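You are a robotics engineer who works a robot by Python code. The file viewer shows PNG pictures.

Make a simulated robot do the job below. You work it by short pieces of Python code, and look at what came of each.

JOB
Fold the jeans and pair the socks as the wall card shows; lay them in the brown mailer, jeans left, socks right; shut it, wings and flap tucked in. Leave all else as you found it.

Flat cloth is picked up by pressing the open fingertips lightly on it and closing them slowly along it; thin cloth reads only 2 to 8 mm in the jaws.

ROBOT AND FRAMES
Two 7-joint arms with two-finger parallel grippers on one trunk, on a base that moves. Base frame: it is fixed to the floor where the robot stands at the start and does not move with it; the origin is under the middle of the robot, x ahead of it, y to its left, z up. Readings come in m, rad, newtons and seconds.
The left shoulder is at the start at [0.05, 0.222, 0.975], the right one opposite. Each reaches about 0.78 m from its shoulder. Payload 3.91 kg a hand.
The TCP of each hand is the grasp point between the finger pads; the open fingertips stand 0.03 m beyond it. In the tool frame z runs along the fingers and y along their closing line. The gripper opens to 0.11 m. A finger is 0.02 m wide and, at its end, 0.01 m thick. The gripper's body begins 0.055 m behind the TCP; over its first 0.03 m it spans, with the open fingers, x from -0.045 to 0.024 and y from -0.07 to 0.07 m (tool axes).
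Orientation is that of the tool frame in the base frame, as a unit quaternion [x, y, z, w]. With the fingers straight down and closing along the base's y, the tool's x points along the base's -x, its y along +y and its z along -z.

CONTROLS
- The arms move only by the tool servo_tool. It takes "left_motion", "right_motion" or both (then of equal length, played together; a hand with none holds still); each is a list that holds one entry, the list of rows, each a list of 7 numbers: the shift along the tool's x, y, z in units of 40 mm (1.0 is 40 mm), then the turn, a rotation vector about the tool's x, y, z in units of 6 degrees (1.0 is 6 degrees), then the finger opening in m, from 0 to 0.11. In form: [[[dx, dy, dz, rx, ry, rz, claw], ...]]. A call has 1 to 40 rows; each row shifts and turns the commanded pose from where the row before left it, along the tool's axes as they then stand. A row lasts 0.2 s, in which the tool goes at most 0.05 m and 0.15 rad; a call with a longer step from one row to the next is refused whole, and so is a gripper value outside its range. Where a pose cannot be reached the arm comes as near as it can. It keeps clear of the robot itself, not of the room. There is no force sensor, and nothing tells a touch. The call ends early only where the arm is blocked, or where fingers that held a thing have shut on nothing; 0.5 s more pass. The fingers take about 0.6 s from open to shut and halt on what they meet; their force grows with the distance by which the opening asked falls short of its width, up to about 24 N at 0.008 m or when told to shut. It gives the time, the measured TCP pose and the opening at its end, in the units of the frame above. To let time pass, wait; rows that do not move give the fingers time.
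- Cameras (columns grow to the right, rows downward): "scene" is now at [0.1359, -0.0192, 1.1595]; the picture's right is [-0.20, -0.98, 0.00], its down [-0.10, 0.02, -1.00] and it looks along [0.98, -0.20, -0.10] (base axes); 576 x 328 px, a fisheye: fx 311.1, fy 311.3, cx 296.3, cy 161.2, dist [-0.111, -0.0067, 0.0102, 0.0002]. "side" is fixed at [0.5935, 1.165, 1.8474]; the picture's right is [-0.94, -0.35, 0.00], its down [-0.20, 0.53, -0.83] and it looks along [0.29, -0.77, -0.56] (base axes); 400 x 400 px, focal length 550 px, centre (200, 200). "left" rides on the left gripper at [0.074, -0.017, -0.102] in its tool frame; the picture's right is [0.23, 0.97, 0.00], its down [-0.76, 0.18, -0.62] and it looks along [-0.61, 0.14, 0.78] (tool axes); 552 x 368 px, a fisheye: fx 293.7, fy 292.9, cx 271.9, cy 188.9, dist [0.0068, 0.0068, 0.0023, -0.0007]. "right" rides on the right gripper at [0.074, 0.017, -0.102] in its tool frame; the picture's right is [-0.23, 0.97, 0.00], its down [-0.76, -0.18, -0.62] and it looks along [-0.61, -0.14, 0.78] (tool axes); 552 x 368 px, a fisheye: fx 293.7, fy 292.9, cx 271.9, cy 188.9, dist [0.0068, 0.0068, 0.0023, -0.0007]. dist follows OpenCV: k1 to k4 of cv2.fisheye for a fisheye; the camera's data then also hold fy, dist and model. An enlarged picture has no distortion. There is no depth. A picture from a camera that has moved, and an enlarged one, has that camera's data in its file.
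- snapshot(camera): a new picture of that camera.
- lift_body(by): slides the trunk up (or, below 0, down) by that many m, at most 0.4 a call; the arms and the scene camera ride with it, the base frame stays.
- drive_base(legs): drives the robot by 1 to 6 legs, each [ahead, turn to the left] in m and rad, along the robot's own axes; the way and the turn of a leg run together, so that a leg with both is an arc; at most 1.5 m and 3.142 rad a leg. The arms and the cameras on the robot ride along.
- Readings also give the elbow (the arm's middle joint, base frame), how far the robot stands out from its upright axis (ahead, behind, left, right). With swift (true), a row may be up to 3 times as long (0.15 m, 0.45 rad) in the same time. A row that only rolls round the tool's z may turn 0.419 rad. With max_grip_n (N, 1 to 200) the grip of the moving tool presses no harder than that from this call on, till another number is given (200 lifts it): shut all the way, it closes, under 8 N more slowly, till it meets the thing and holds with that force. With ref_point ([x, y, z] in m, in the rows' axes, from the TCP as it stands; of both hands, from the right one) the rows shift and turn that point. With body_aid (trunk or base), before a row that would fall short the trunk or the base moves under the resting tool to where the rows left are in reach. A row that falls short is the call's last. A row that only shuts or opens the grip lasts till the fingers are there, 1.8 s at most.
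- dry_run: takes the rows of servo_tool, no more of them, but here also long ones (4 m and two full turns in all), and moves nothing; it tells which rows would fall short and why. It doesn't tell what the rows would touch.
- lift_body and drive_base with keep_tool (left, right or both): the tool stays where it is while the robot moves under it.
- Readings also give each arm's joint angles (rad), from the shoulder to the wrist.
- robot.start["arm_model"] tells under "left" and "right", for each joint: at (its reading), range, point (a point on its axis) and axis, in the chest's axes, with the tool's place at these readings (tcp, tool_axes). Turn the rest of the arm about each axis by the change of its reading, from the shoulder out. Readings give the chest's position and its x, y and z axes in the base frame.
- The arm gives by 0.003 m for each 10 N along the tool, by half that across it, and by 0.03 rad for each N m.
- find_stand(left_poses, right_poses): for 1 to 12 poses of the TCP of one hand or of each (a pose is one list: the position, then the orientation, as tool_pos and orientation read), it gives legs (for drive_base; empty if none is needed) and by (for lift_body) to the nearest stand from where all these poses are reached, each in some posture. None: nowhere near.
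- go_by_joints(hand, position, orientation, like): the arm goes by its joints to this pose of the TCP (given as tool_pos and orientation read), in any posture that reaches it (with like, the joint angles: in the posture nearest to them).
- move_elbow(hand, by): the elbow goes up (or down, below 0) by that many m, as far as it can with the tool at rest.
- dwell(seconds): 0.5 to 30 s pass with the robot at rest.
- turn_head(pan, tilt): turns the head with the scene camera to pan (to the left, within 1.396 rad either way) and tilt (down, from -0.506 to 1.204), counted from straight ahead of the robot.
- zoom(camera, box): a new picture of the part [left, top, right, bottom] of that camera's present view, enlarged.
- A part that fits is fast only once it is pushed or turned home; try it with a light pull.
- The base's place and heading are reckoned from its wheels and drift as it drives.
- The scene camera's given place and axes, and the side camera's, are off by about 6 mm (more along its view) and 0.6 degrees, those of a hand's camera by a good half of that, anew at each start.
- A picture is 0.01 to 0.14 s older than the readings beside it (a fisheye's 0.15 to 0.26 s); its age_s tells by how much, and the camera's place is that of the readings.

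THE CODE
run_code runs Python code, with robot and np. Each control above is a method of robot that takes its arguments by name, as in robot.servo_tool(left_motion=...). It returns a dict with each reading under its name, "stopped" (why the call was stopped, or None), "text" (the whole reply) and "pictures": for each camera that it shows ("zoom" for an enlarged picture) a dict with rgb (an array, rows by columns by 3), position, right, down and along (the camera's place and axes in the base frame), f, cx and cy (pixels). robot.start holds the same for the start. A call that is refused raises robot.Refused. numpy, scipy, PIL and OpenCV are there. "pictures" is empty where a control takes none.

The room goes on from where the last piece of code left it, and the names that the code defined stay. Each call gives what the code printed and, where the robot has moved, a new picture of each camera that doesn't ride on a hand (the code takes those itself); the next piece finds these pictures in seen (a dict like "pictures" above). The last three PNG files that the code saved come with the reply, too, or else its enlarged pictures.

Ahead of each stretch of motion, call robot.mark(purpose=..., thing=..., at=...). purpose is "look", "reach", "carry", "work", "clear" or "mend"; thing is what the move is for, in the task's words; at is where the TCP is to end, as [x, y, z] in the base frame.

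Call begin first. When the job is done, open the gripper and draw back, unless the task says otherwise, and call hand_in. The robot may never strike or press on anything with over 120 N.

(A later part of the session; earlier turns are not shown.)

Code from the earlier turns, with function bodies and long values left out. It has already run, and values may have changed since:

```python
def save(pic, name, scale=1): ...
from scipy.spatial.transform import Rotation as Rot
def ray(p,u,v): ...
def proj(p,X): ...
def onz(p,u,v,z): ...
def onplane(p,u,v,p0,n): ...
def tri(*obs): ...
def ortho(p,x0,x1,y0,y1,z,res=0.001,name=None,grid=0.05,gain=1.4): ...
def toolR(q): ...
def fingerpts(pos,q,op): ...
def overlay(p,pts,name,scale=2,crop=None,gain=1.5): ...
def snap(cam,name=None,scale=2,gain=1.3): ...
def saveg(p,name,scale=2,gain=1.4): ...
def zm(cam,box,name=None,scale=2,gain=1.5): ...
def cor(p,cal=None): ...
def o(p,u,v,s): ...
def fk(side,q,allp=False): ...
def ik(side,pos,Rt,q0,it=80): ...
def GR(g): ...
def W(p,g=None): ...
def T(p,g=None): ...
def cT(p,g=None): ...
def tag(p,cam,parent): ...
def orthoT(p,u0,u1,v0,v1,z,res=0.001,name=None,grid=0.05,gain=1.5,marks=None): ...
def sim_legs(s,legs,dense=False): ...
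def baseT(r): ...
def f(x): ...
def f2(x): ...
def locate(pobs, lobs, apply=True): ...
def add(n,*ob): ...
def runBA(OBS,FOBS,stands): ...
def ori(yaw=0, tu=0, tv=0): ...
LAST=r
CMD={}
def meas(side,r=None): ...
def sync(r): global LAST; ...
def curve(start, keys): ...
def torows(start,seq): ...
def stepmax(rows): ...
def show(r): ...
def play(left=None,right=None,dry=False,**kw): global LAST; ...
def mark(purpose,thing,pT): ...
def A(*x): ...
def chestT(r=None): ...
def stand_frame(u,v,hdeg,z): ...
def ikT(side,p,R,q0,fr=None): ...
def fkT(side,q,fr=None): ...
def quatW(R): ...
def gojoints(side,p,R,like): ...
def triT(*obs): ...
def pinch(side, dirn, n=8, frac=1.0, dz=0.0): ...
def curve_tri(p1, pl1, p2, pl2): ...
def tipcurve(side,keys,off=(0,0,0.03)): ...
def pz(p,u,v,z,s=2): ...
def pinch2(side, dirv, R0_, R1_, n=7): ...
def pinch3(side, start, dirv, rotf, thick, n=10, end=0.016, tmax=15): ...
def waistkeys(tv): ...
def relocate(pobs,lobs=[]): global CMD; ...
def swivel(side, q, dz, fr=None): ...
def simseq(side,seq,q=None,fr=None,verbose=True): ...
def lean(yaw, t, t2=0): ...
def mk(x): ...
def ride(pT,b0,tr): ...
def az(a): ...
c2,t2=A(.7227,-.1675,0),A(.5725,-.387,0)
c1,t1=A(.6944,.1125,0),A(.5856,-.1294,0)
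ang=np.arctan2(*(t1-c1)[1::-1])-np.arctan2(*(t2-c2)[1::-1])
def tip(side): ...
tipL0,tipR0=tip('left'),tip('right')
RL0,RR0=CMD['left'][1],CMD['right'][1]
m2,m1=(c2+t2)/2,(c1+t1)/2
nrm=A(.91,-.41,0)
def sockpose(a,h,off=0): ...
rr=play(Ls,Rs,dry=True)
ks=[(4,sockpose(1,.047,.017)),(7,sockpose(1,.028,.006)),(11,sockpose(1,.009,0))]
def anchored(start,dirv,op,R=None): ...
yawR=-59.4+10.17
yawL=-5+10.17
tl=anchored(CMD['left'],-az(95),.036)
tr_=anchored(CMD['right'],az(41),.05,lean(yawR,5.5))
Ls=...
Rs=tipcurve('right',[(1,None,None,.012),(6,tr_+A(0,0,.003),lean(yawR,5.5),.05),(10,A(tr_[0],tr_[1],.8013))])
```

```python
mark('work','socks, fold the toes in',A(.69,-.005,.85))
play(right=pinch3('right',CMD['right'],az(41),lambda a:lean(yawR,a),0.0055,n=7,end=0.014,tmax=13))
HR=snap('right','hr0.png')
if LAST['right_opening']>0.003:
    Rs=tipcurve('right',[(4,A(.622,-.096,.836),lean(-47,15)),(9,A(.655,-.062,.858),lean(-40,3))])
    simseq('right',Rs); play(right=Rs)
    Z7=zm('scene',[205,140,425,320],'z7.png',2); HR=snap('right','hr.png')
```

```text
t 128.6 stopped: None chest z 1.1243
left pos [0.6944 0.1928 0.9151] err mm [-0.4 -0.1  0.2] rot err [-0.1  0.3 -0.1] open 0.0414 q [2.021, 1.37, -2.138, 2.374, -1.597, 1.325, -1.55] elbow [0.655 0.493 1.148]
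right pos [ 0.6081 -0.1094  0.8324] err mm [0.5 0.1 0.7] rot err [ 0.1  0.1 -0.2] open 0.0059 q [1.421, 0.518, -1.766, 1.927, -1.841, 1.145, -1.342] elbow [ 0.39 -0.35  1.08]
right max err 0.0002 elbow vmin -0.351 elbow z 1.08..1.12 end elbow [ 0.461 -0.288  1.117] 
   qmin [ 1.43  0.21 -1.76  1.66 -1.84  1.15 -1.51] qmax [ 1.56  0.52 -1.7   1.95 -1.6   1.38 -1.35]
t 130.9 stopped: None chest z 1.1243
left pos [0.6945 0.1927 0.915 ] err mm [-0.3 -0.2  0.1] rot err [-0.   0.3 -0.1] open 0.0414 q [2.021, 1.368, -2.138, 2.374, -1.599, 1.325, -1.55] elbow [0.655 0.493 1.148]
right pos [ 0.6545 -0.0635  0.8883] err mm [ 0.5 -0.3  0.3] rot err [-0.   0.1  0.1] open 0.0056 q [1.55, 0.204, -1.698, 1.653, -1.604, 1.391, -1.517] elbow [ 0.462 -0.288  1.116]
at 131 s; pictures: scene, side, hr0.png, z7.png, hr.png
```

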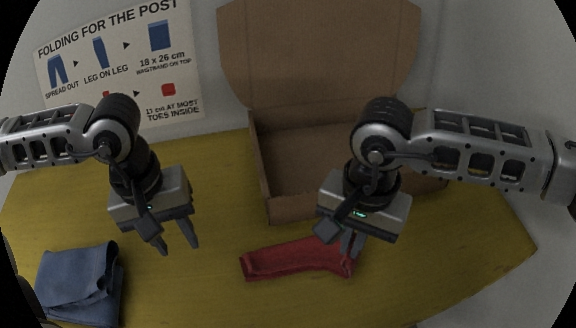

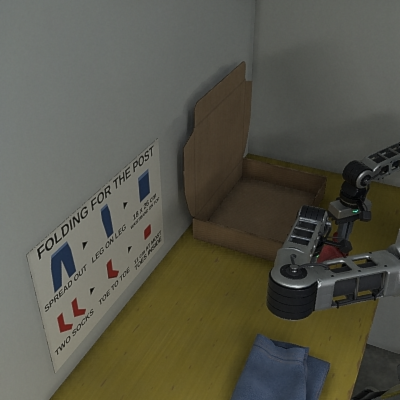

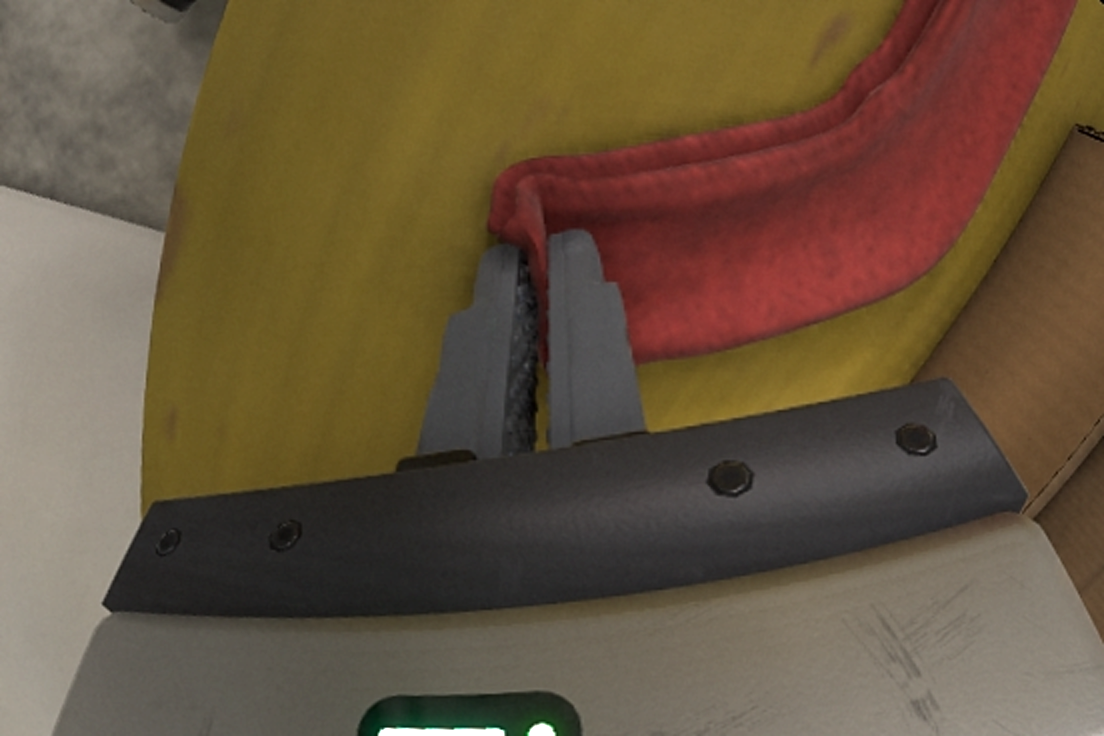

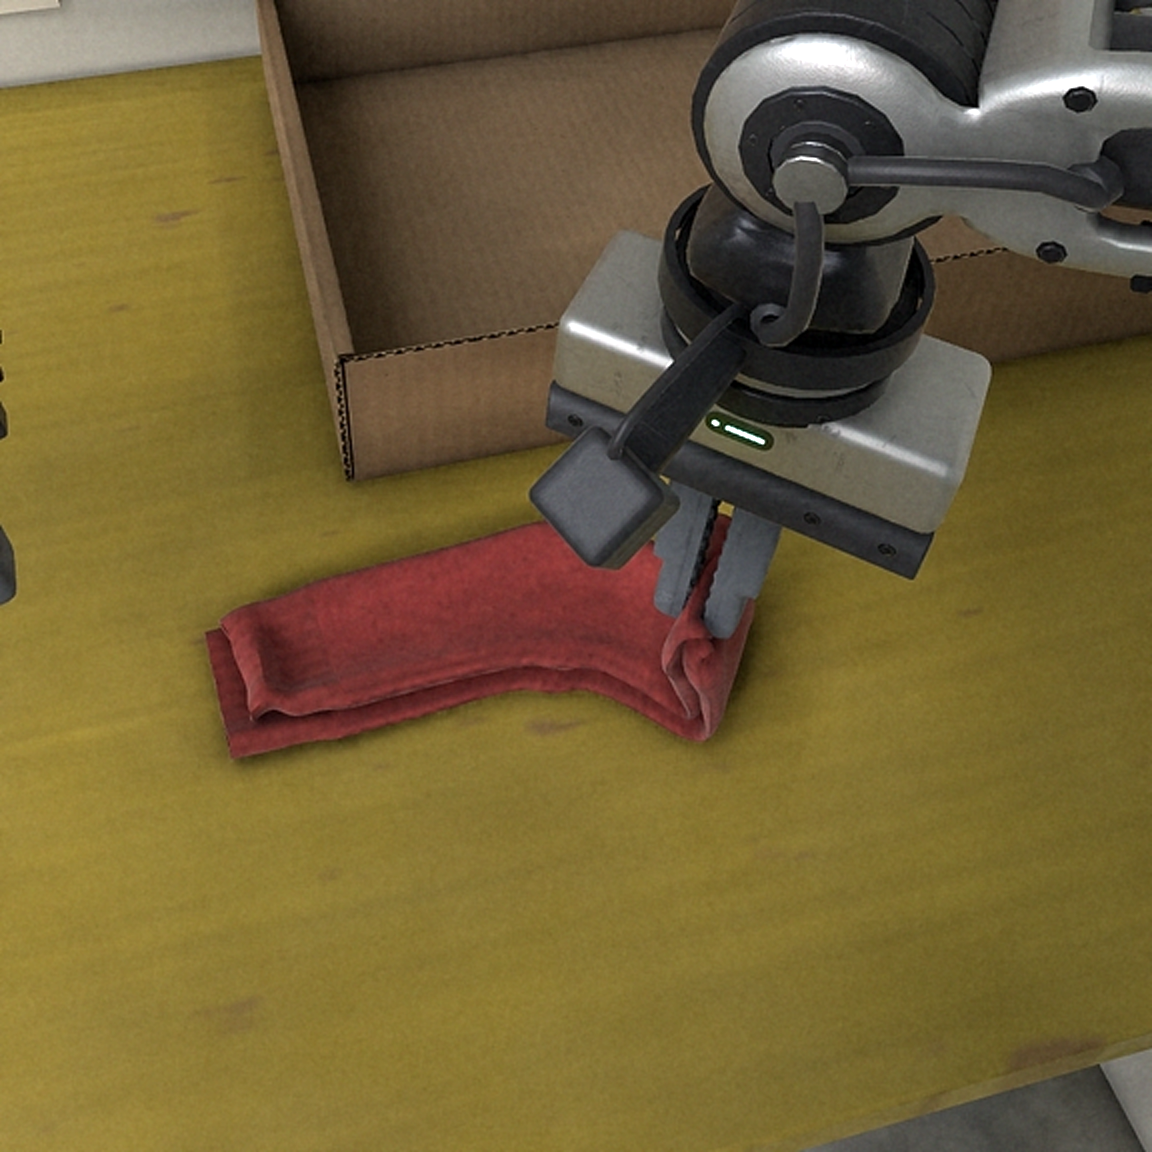

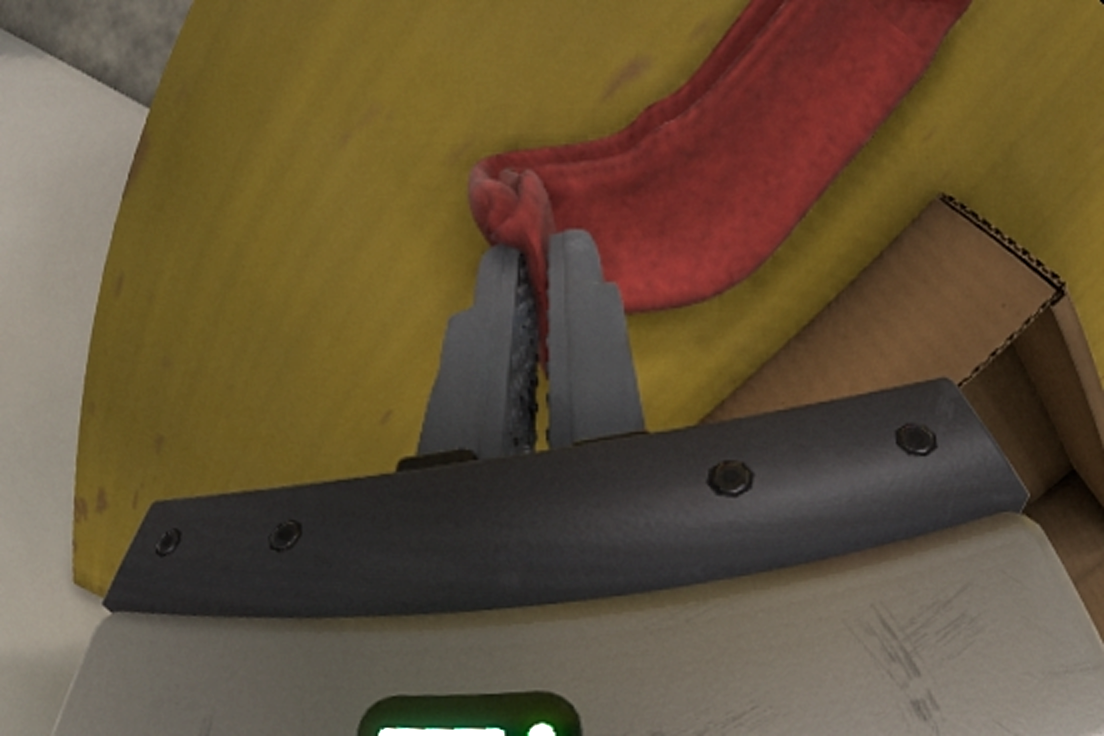

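```python
Rs=tipcurve('right',[(5,A(.680,-.030,.846),lean(-31,-9)),(10,A(.691,-.010,.818),lean(-26,-16))])
simseq('right',Rs); rr=play(right=Rs,dry=True)
if 'every row' in rr['text']:
    play(right=Rs)
    Z7=zm('scene',[225,190,385,320],'z7.png',2); HR=snap('right','hr.png'); orthoT(Z7,0.58,0.80,-0.14,0.16,0.808,res=0.0003,grid=0.02,name='o1.png')
```

```text
right max err 0.0001 elbow vmin -0.283 elbow z 1.10..1.12 end elbow [ 0.519 -0.154  1.099] 
   qmin [ 1.5  -0.29 -1.84  1.09 -1.6   1.4  -1.82] qmax [ 1.56  0.18 -1.7   1.63 -1.56  1.59 -1.52]
{'right_motion': (np.float64(0.0126), np.float64(0.068))}
every row is in reach
t 133.3 stopped: None chest z 1.1243
left pos [0.6945 0.1928 0.915 ] err mm [-0.3 -0.1  0.1] rot err [-0.   0.3 -0.1] open 0.0414 q [2.021, 1.37, -2.138, 2.374, -1.599, 1.325, -1.55] elbow [0.655 0.493 1.148]
right pos [ 0.6947 -0.0025  0.8464] err mm [ 0.1  0.1 -0.4] rot err [ 0.1 -0.   0. ] open 0.0056 q [1.497, -0.29, -1.834, 1.084, -1.59, 1.592, -1.824] elbow [ 0.519 -0.154  1.099]
at 133 s; pictures: scene, side, z7.png, hr.png, o1.png
```

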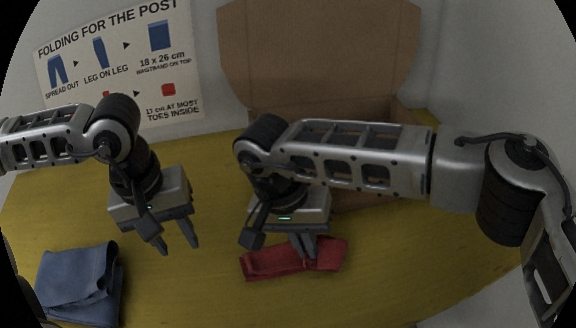

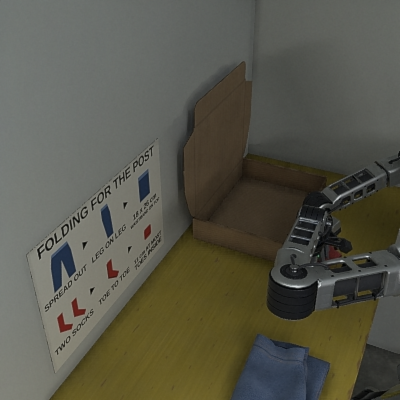

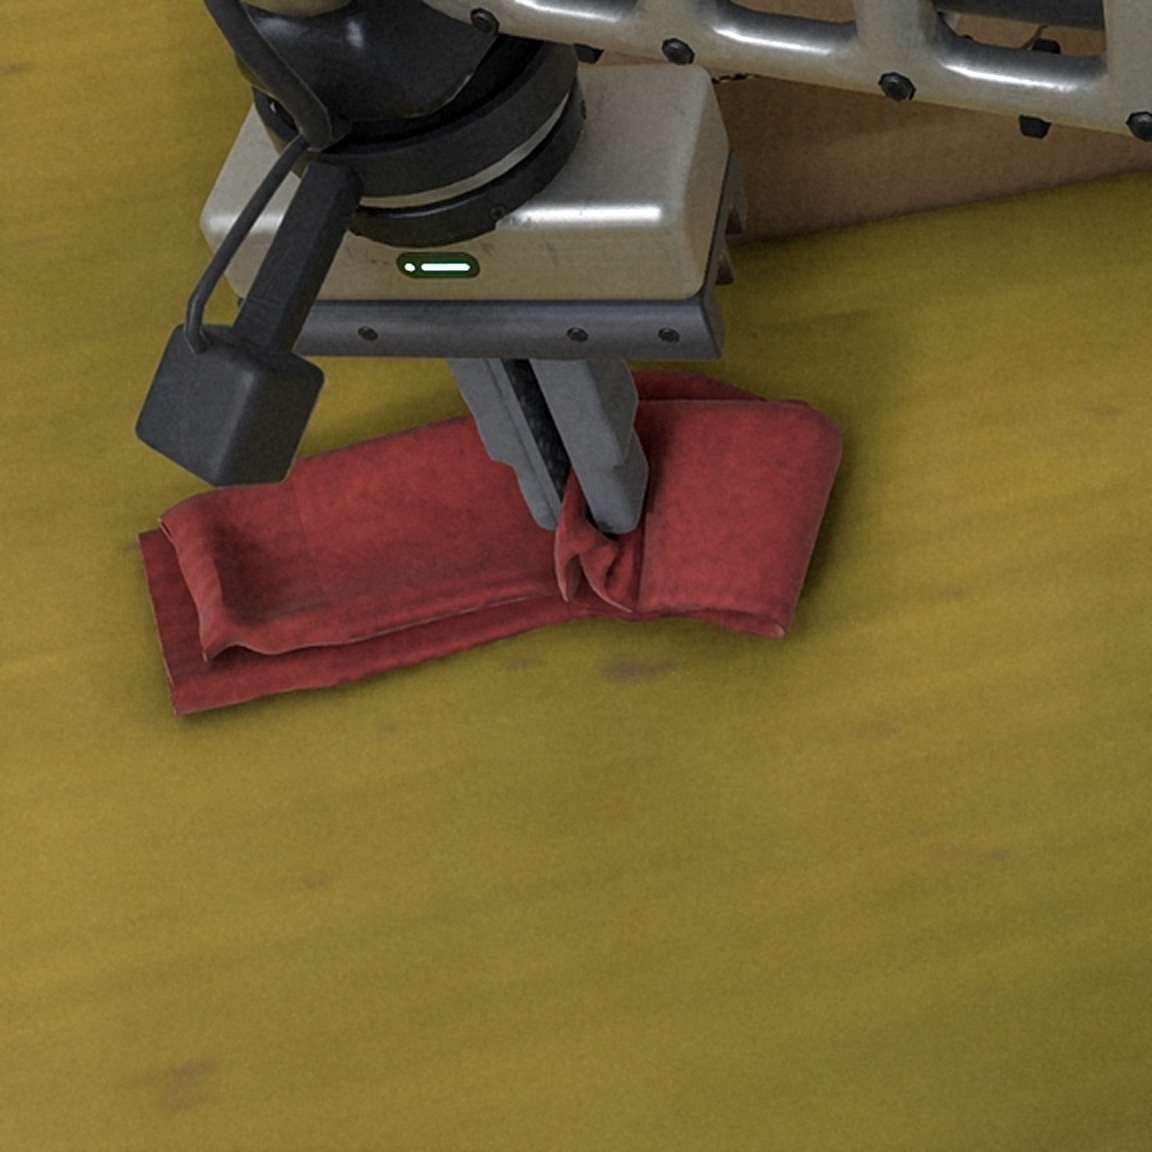

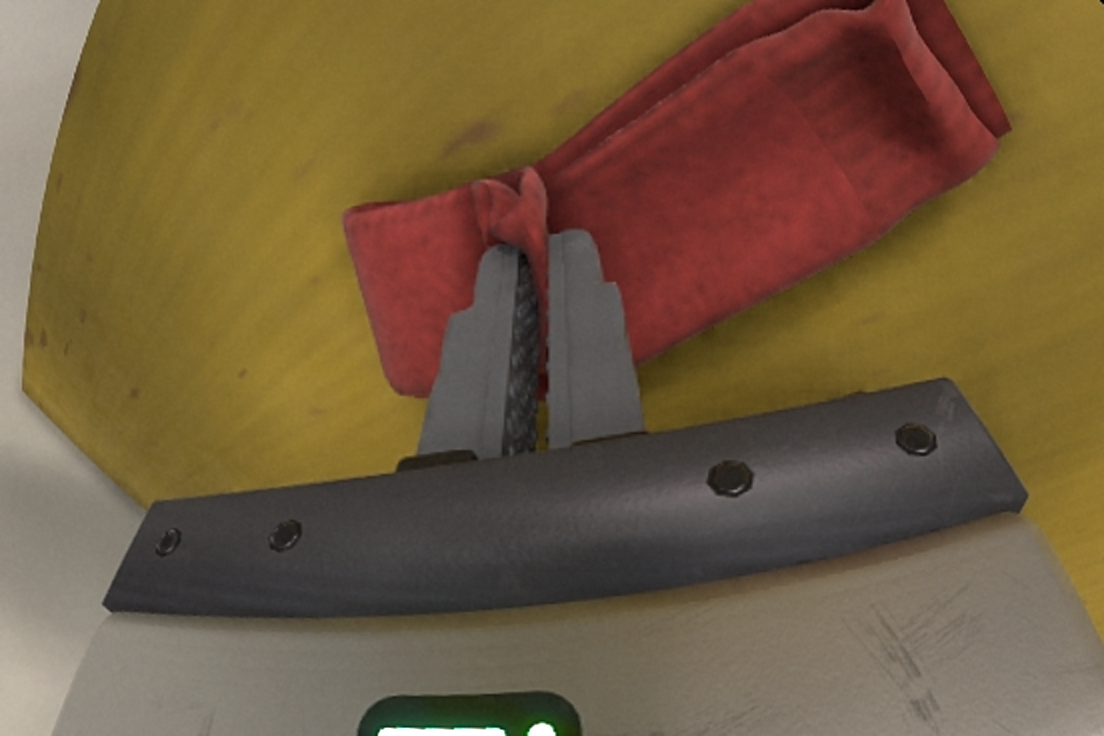

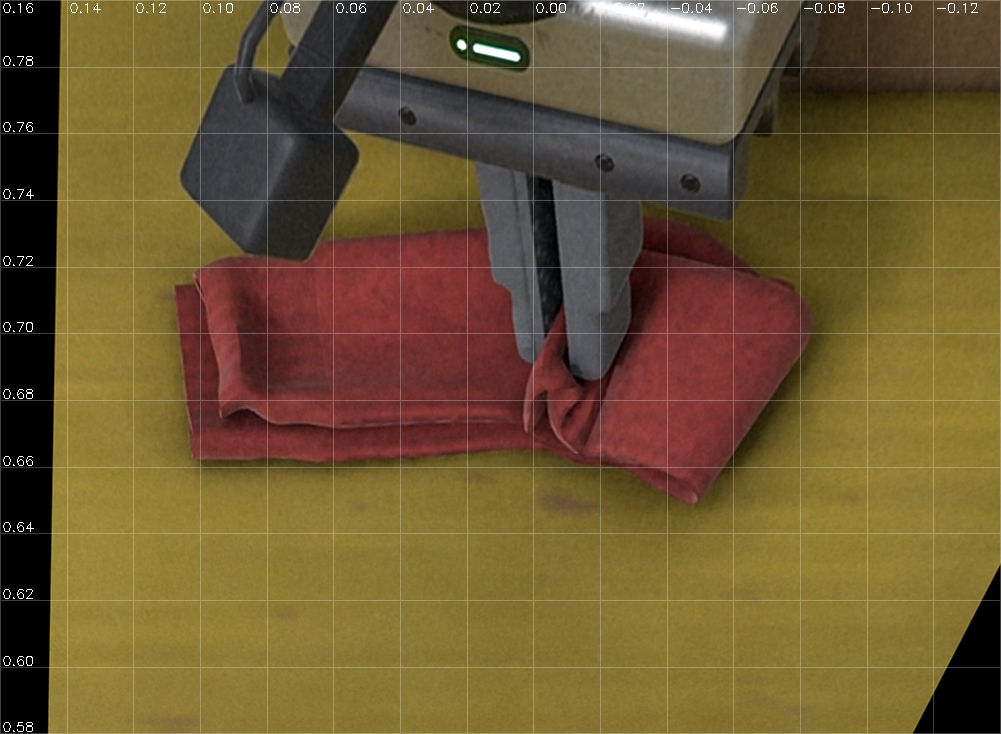

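```python
t1_=anchored(CMD['right'],-az(64),.03,lean(-26,-10))
Rs=tipcurve('right',[(1,None,None,.013),(4,t1_+A(0,0,.002),lean(-26,-10),.03),(7,t1_+az(64)*.012+A(0,0,.003),lean(-26,-5)),(12,t1_+az(64)*.004+A(0,0,.05)),(22,A(.63,-.20,.90),lean(-26,5),.06)])
Ls=tipcurve('left',[(14,A(.695,.19,.885)),(21,A(.694,.105,.84),lean(3,-6),.044),(25,A(.693,.092,.822))])
simseq('right',Rs); simseq('left',Ls); rr=play(Ls,Rs,dry=True)
if 'every row' in rr['text']:
    mark('reach','socks, both cuffs',Ls[-1][0])
    play(Ls,Rs)
    Z7=zm('scene',[225,190,385,320],'z7.png',2); HL=snap('left','hl.png'); orthoT(Z7,0.58,0.80,-0.14,0.16,0.808,res=0.0003,grid=0.02,name='o1.png')
```

```text
right max err 0.0002 elbow vmin -0.364 elbow z 1.10..1.13 end elbow [ 0.373 -0.364  1.131] 
   qmin [ 1.49 -0.28 -1.83  1.09 -1.6   1.44 -2.09] qmax [ 1.6   0.6  -1.63  1.73 -1.51  1.59 -1.78]
left max err 0.0002 elbow vmin 0.377 elbow z 1.15..1.16 end elbow [0.728 0.377 1.157] 
   qmin [ 1.79  0.9  -2.15  2.18 -1.72  1.06 -1.58] qmax [ 2.02  1.38 -2.14  2.38 -1.6   1.32 -1.29]
{'left_motion': (np.float64(0.0188), np.float64(0.003)), 'right_motion': (np.float64(0.0316), np.float64(0.034))}
every row is in reach
t 138.6 stopped: None chest z 1.1256
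left pos [0.6926 0.0946 0.8516] err mm [-0.3 -0.5 -0.2] rot err [-0.1  0.1  0.2] open 0.0444 q [1.775, 0.906, -2.133, 2.178, -1.73, 1.068, -1.288] elbow [0.728 0.377 1.155]
right pos [ 0.6291 -0.2021  0.9295] err mm [ 0.3  0.2 -0.4] rot err [ 0.1 -0.1  0. ] open 0.0599 q [1.592, 0.6, -1.62, 1.728, -1.518, 1.454, -2.087] elbow [ 0.373 -0.365  1.13 ]
at 139 s; pictures: scene, side, z7.png, hl.png, o1.png
```

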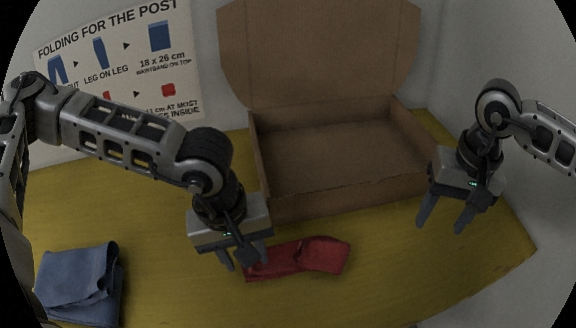

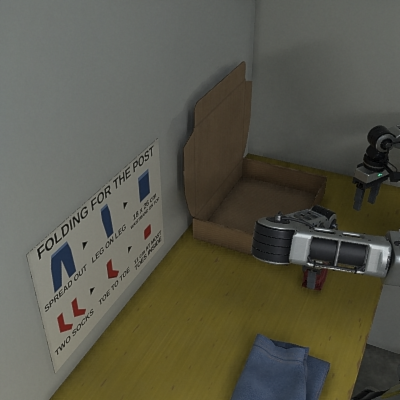

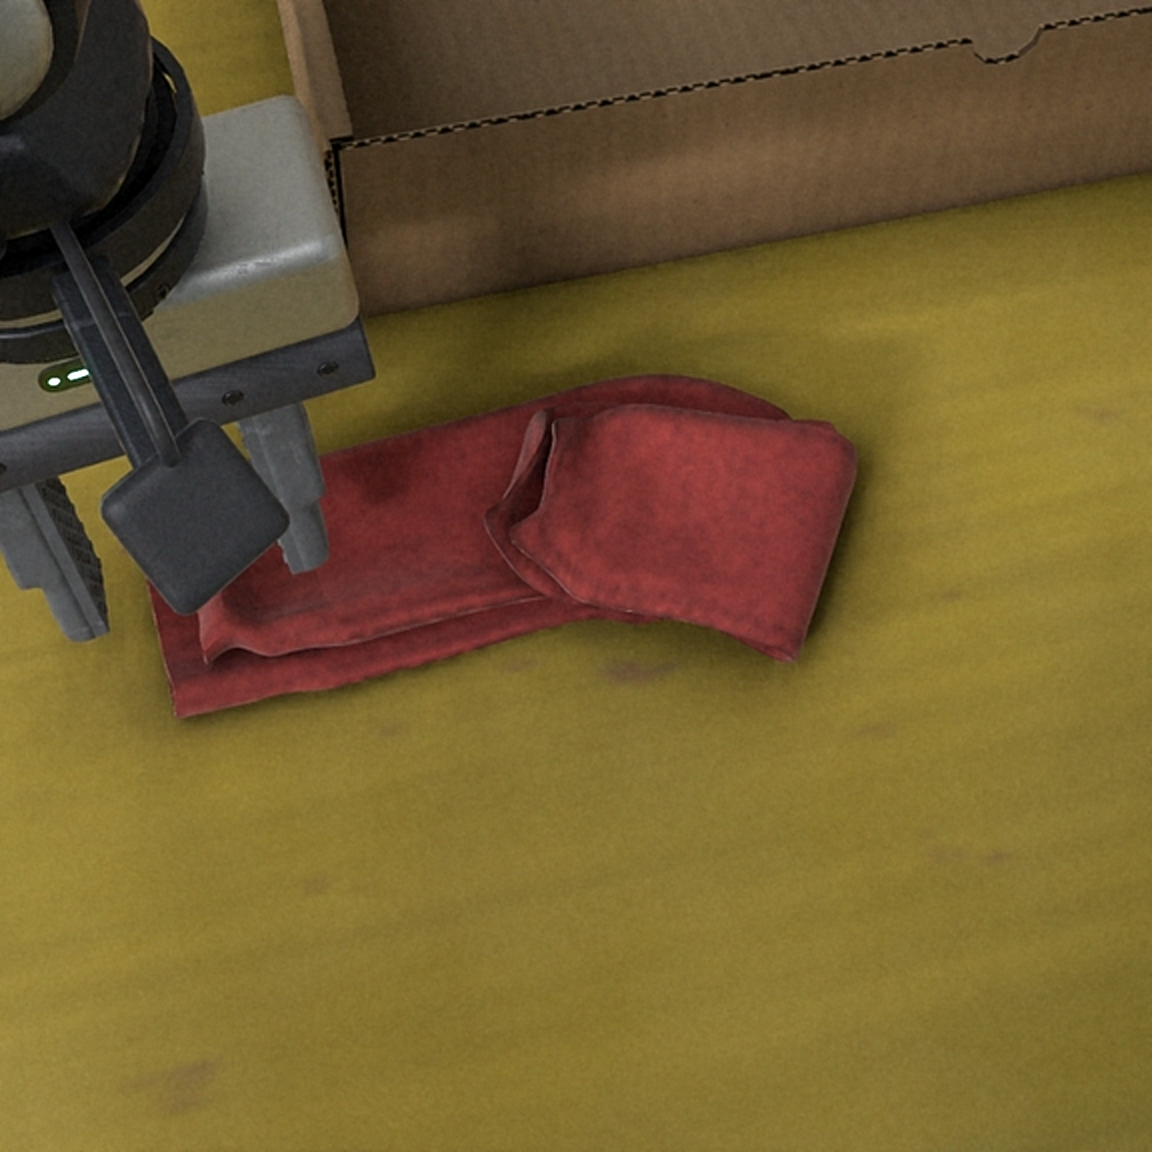

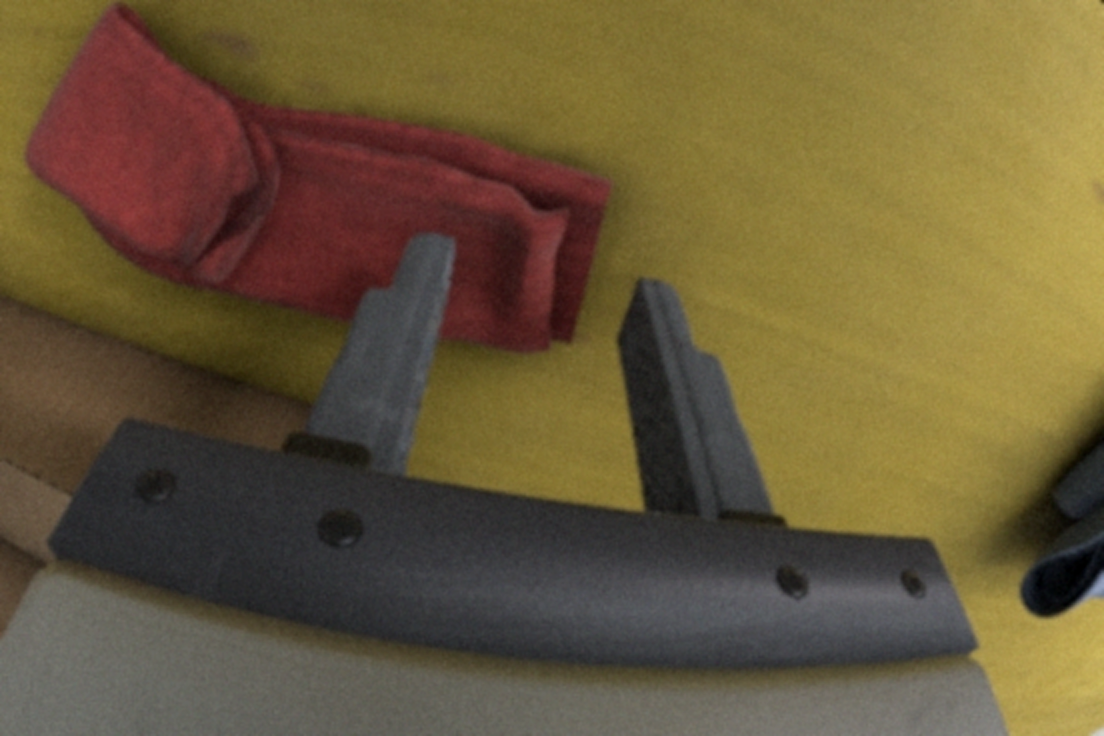

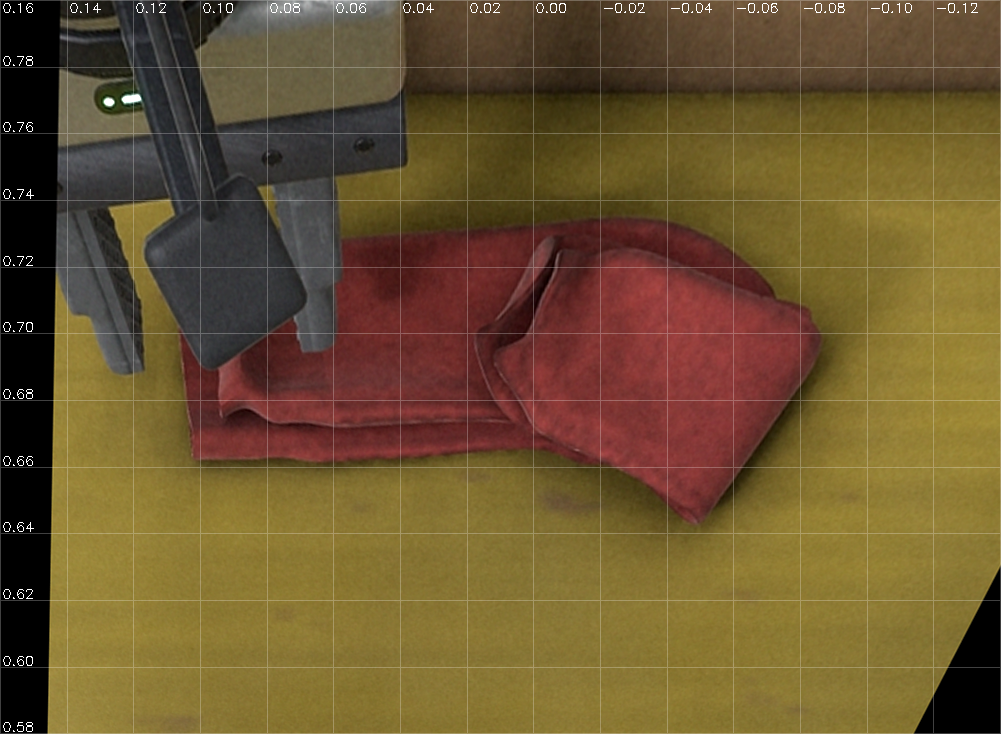

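```python
mark('work','socks, fold the cuffs over the toes',A(.683,-.04,.855))
l0=tipcurve('left',[(5,A(.693,.092,.8015))])
l1=pinch3('left',l0[-1],-az(93),lambda a:lean(3,-a),0.0055,n=7,end=0.014,tmax=13)
play(left=l0+[l0[-1]]+l1)
HL=snap('left','hl0.png')
if LAST['left_opening']>0.003:
    Ls=tipcurve('left',[(4,A(.693,.062,.836),lean(1,-15)),(9,A(.694,.022,.862),lean(-7,-2))])
    simseq('left',Ls); play(left=Ls)
    Z7=zm('scene',[225,190,385,320],'z7.png',2); HL=snap('left','hl.png')
```

```text
t 141.9 stopped: None chest z 1.1243
left pos [0.6933 0.0821 0.8326] err mm [-0.2 -0.2  0.8] rot err [0.2 0.1 0.1] open 0.0063 q [1.724, 0.923, -2.161, 2.171, -1.838, 0.92, -1.265] elbow [0.727 0.382 1.143]
right pos [ 0.6291 -0.202   0.9296] err mm [ 0.3  0.3 -0.3] rot err [ 0.1 -0.1  0. ] open 0.0599 q [1.611, 0.599, -1.641, 1.728, -1.503, 1.44, -2.087] elbow [ 0.373 -0.365  1.133]
left max err 0.0002 elbow vmin 0.296 elbow z 1.14..1.18 end elbow [0.739 0.296 1.184] 
   qmin [ 1.73  0.62 -2.16  1.98 -1.84  0.92 -1.45] qmax [ 1.85  0.94 -2.04  2.19 -1.48  1.17 -1.27]
t 144.2 stopped: None chest z 1.1246
left pos [0.6934 0.0229 0.8923] err mm [-0.7 -0.2  0.3] rot err [ 0.  -0.1  0.1] open 0.0063 q [1.845, 0.62, -2.042, 1.981, -1.484, 1.169, -1.45] elbow [0.74  0.296 1.184]
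right pos [ 0.6293 -0.2018  0.9296] err mm [ 0.5  0.5 -0.3] rot err [ 0.1 -0.1  0. ] open 0.0599 q [1.611, 0.599, -1.641, 1.728, -1.503, 1.44, -2.087] elbow [ 0.373 -0.364  1.133]
at 144 s; pictures: scene, side, hl0.png, z7.png, hl.png
```

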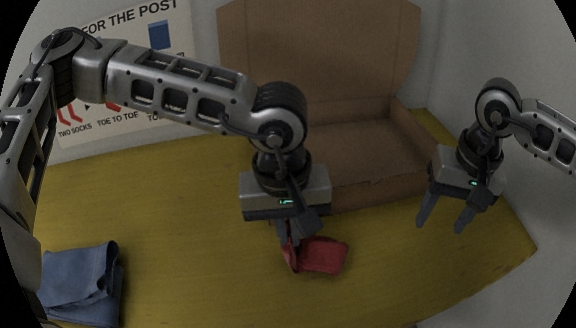

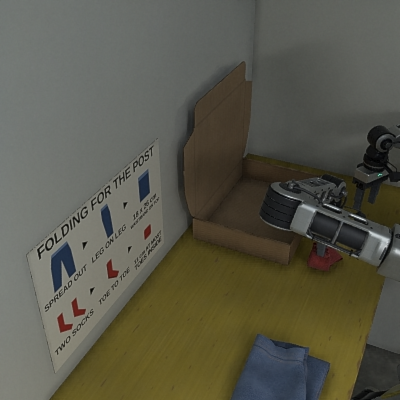

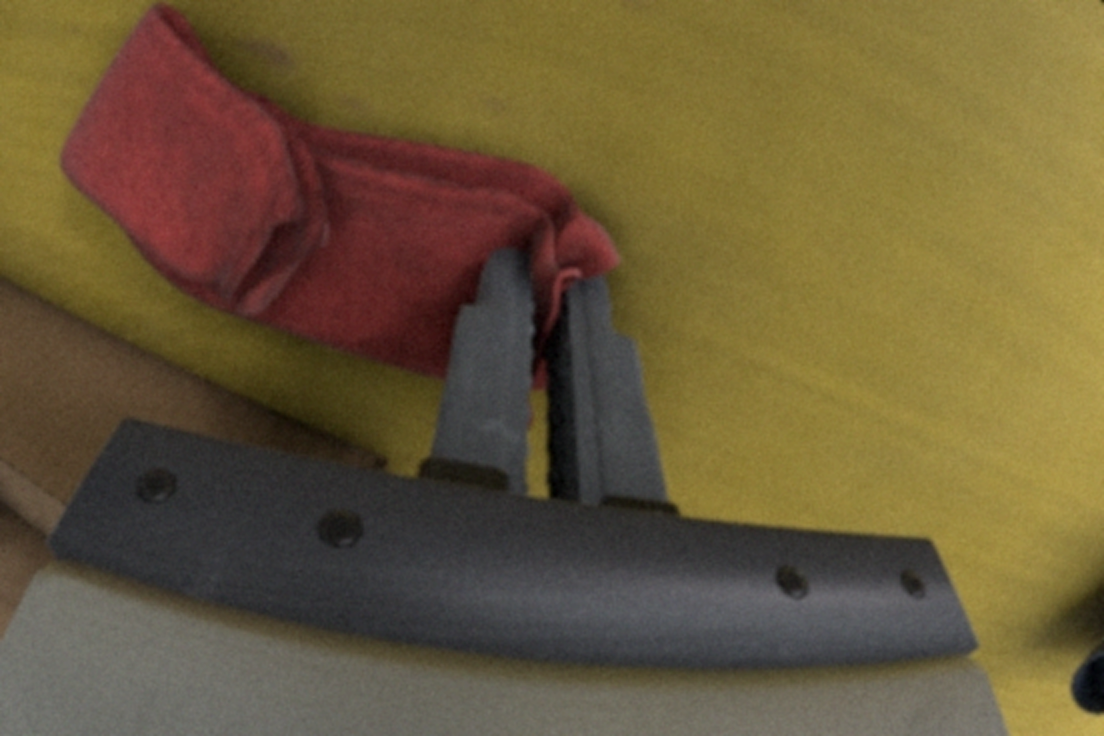

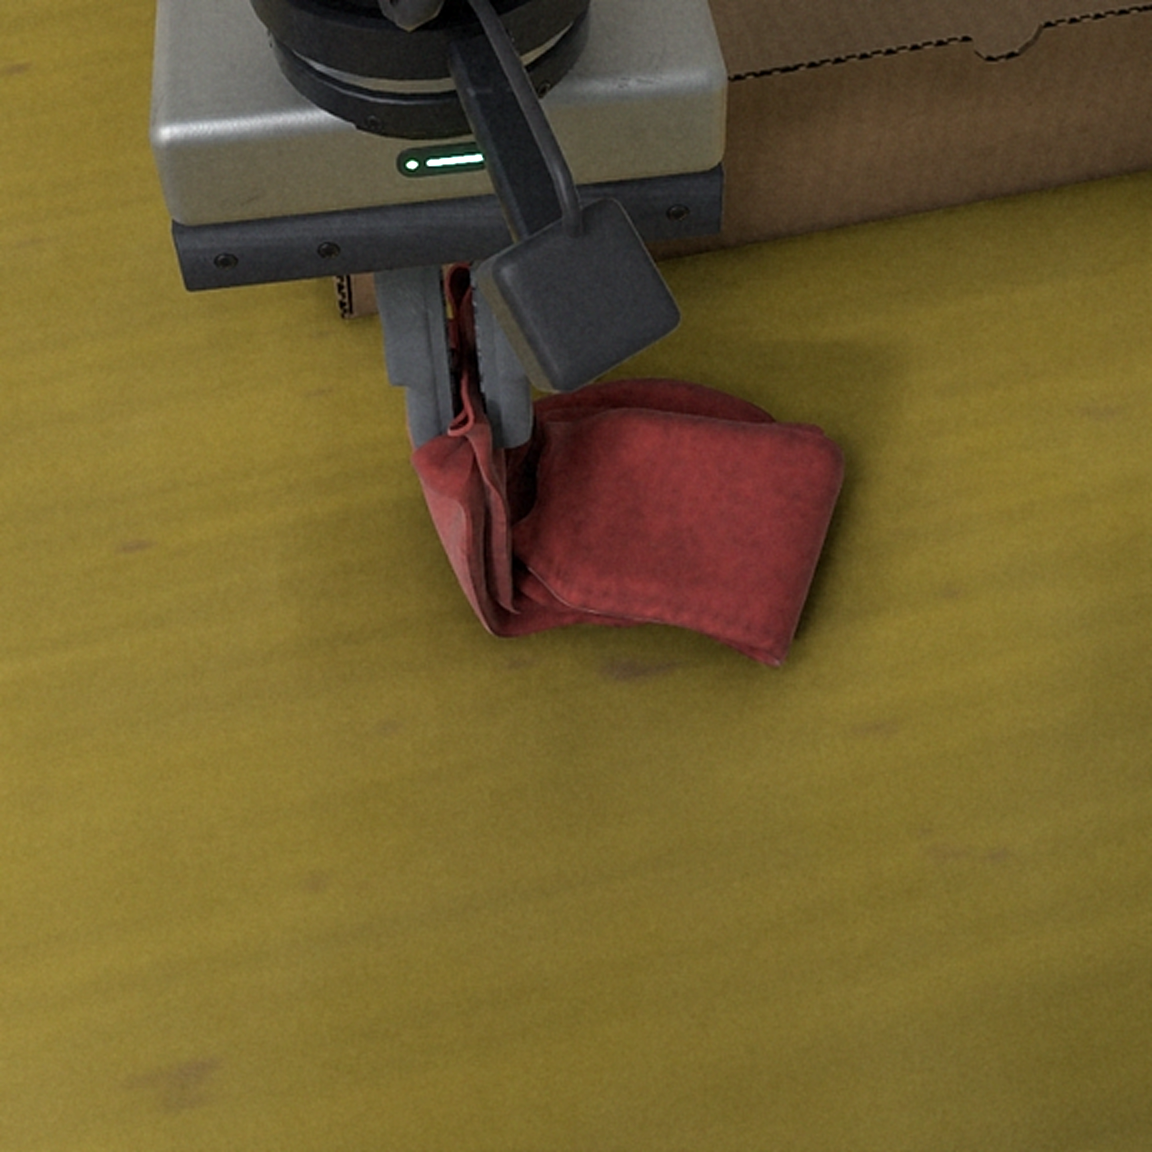

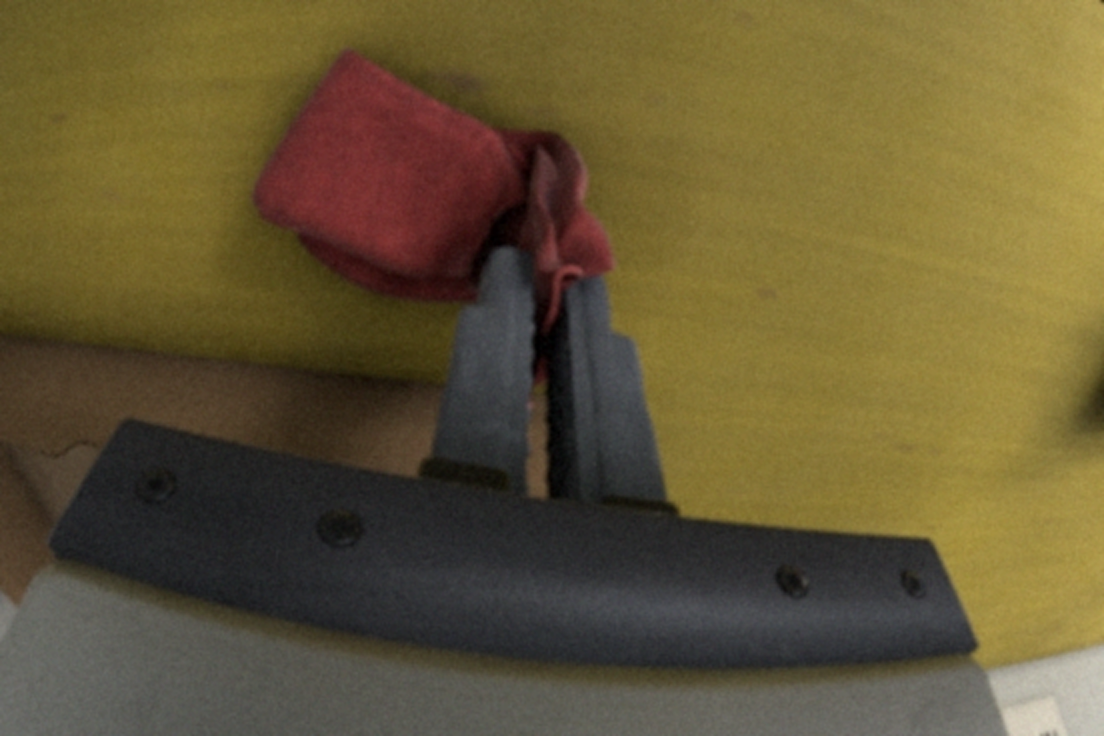

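```python
Rs=tipcurve('right',[(8,A(.60,-.325,.90),lean(-26,0))])
Ls=tipcurve('left',[(6,A(.689,-.012,.852),lean(-14,14)),(12,A(.684,-.034,.826),lean(-18,28))])
simseq('right',Rs); simseq('left',Ls); rr=play(Ls,Rs,dry=True)
if 'every row' in rr['text']:
    play(Ls,Rs)
    Z7=zm('scene',[245,200,385,320],'z7.png',2); HL=snap('left','hl.png'); orthoT(Z7,0.60,0.80,-0.14,0.10,0.812,res=0.0003,grid=0.02,name='o1.png')
```

```text
right max err 0.0001 elbow vmin -0.388 elbow z 1.13..1.14 end elbow [ 0.319 -0.388  1.137] 
   qmin [ 1.61  0.61 -1.68  1.62 -1.53  1.45 -2.4 ] qmax [ 1.64  0.8  -1.64  1.73 -1.5   1.51 -2.1 ]
left max err 0.0001 elbow vmin 0.119 elbow z 1.16..1.19 end elbow [0.697 0.119 1.155] 
   qmin [ 1.71  0.   -2.12  1.41 -1.48  1.18 -1.63] qmax [ 1.84  0.6  -2.04  1.97 -1.35  1.55 -1.46]
{'left_motion': (np.float64(0.0097), np.float64(0.067)), 'right_motion': (np.float64(0.0231), np.float64(0.016))}
every row is in reach
t 147.0 stopped: None chest z 1.1246
left pos [ 0.6792 -0.0478  0.8524] err mm [-0.4 -0.4 -0.1] rot err [ 0.1 -0.1  0.1] open 0.0059 q [1.702, 0.005, -2.107, 1.407, -1.356, 1.564, -1.621] elbow [0.697 0.119 1.153]
right pos [ 0.6004 -0.3251  0.9299] err mm [ 0.4 -0.1 -0.1] rot err [ 0.2 -0.3  0.1] open 0.0599 q [1.62, 0.803, -1.655, 1.616, -1.538, 1.515, -2.4] elbow [ 0.318 -0.389  1.134]
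at 147 s; pictures: scene, side, z7.png, hl.png, o1.png
```

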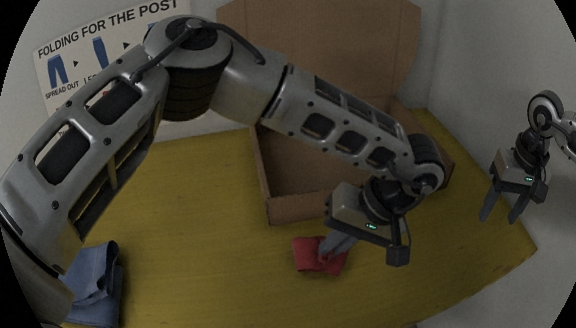

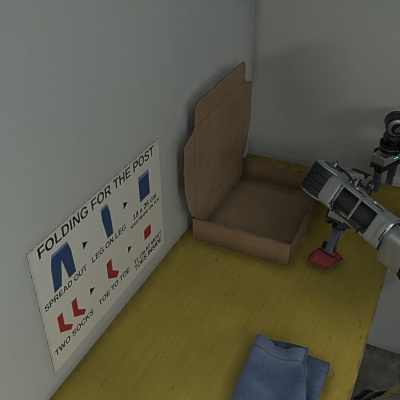

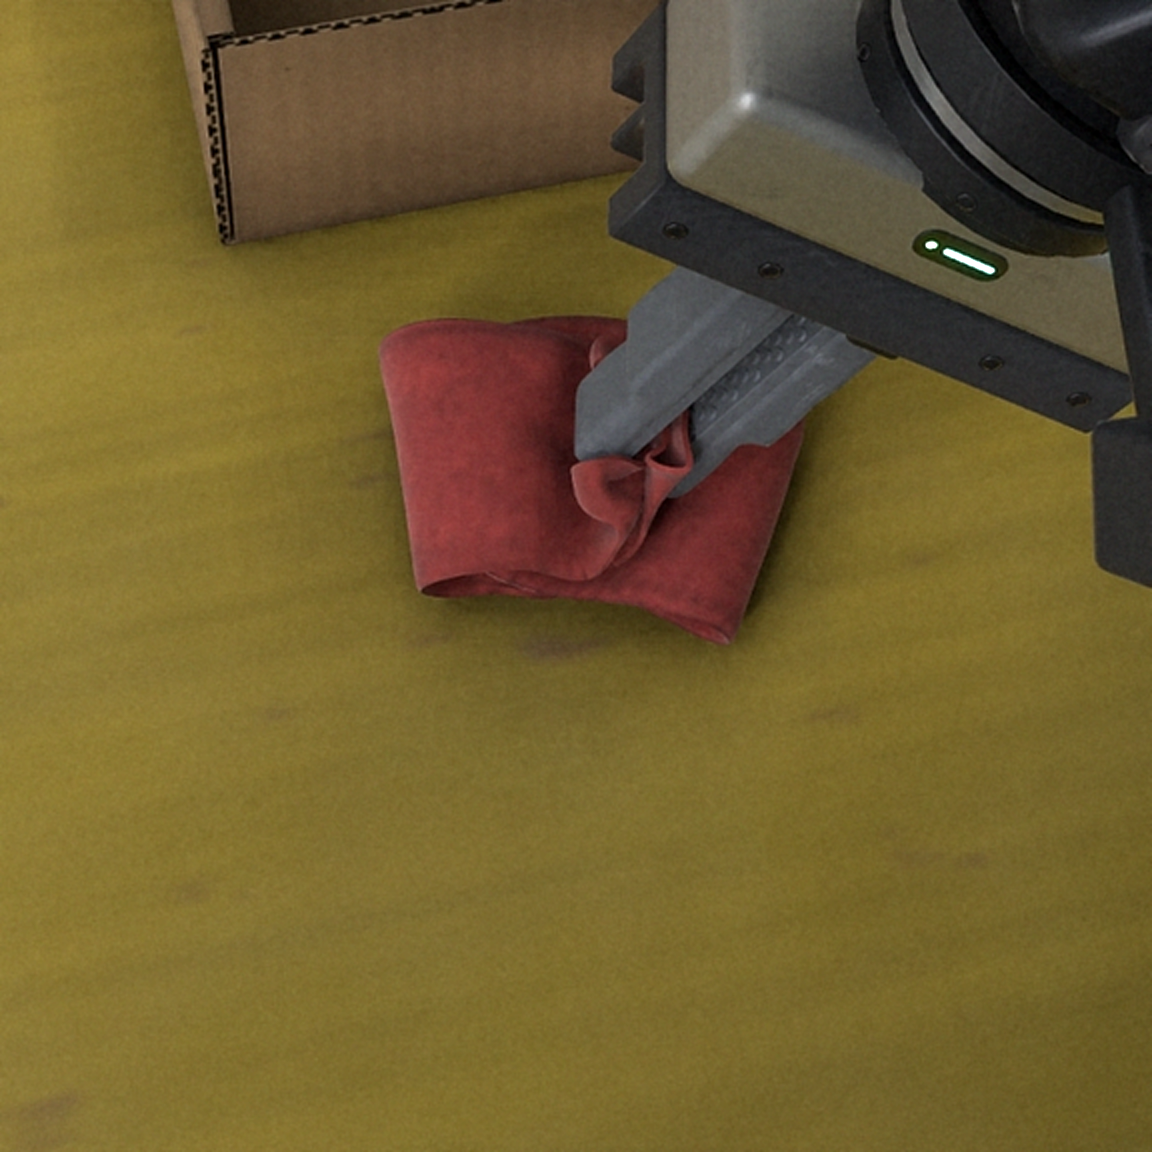

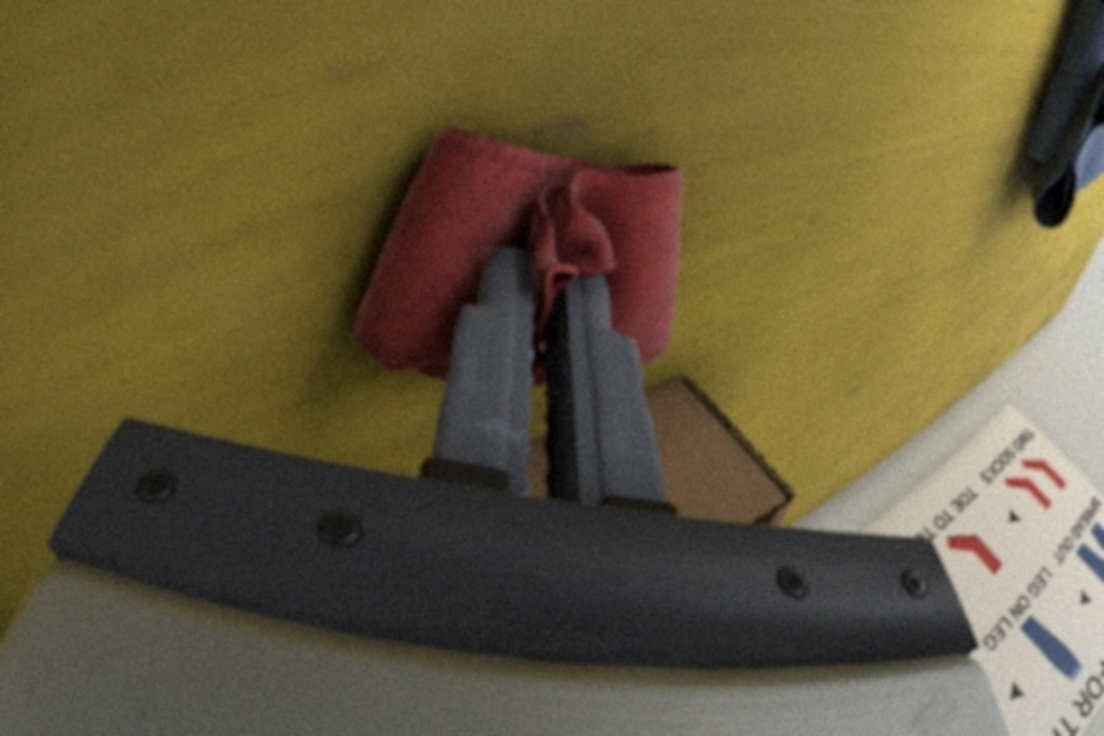

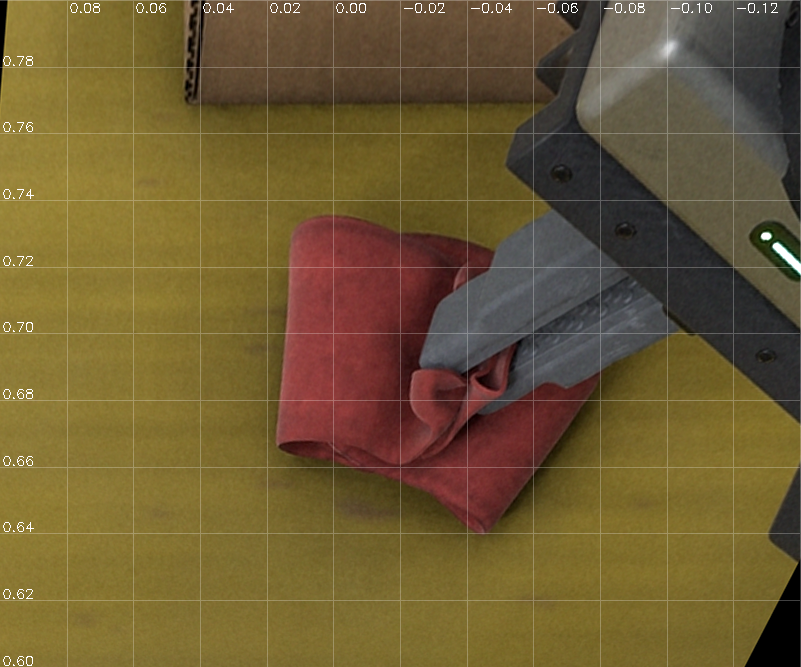

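```python
d=az(252)
p1=A(.684,-.034,.825)+d*.012
Ls=tipcurve('left',[(3,p1,lean(-18,30),0.0),(4,None,None,.013),(7,p1+d*.008+A(0,0,.001),lean(-18,22),.028),(11,p1+d*.028+A(0,0,.003),lean(-18,18)),(17,p1+d*.03+A(0,0,.06),lean(-15,18),.04)])
simseq('left',Ls); rr=play(left=Ls,dry=True)
if 'every row' in rr['text']:
    mark('clear','socks',Ls[-1][0])
    play(left=Ls)
    Z7=zm('scene',[245,200,385,320],'z7.png',2); HL=snap('left','hl.png'); orthoT(Z7,0.60,0.80,-0.14,0.10,0.812,res=0.0003,grid=0.02,name='o1.png')
```

```text
left max err 0.0002 elbow vmin 0.104 elbow z 1.15..1.18 end elbow [0.699 0.131 1.185] 
   qmin [ 1.68 -0.06 -2.11  1.33 -1.37  1.45 -1.64] qmax [ 1.8   0.05 -1.97  1.43 -1.28  1.6  -1.6 ]
{'left_motion': (np.float64(0.0136), np.float64(0.047))}
every row is in reach
t 150.7 stopped: None chest z 1.1253
left pos [ 0.6683 -0.0831  0.9131] err mm [-0.3 -0.2 -0.4] rot err [-0.1 -0.2  0.2] open 0.0392 q [1.799, 0.044, -1.974, 1.429, -1.283, 1.541, -1.59] elbow [0.698 0.13  1.185]
right pos [ 0.6004 -0.3251  0.9298] err mm [ 0.4 -0.1 -0.2] rot err [ 0.2 -0.3  0.1] open 0.0599 q [1.618, 0.803, -1.655, 1.616, -1.539, 1.513, -2.4] elbow [ 0.318 -0.389  1.134]
at 151 s; pictures: scene, side, z7.png, hl.png, o1.png
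```

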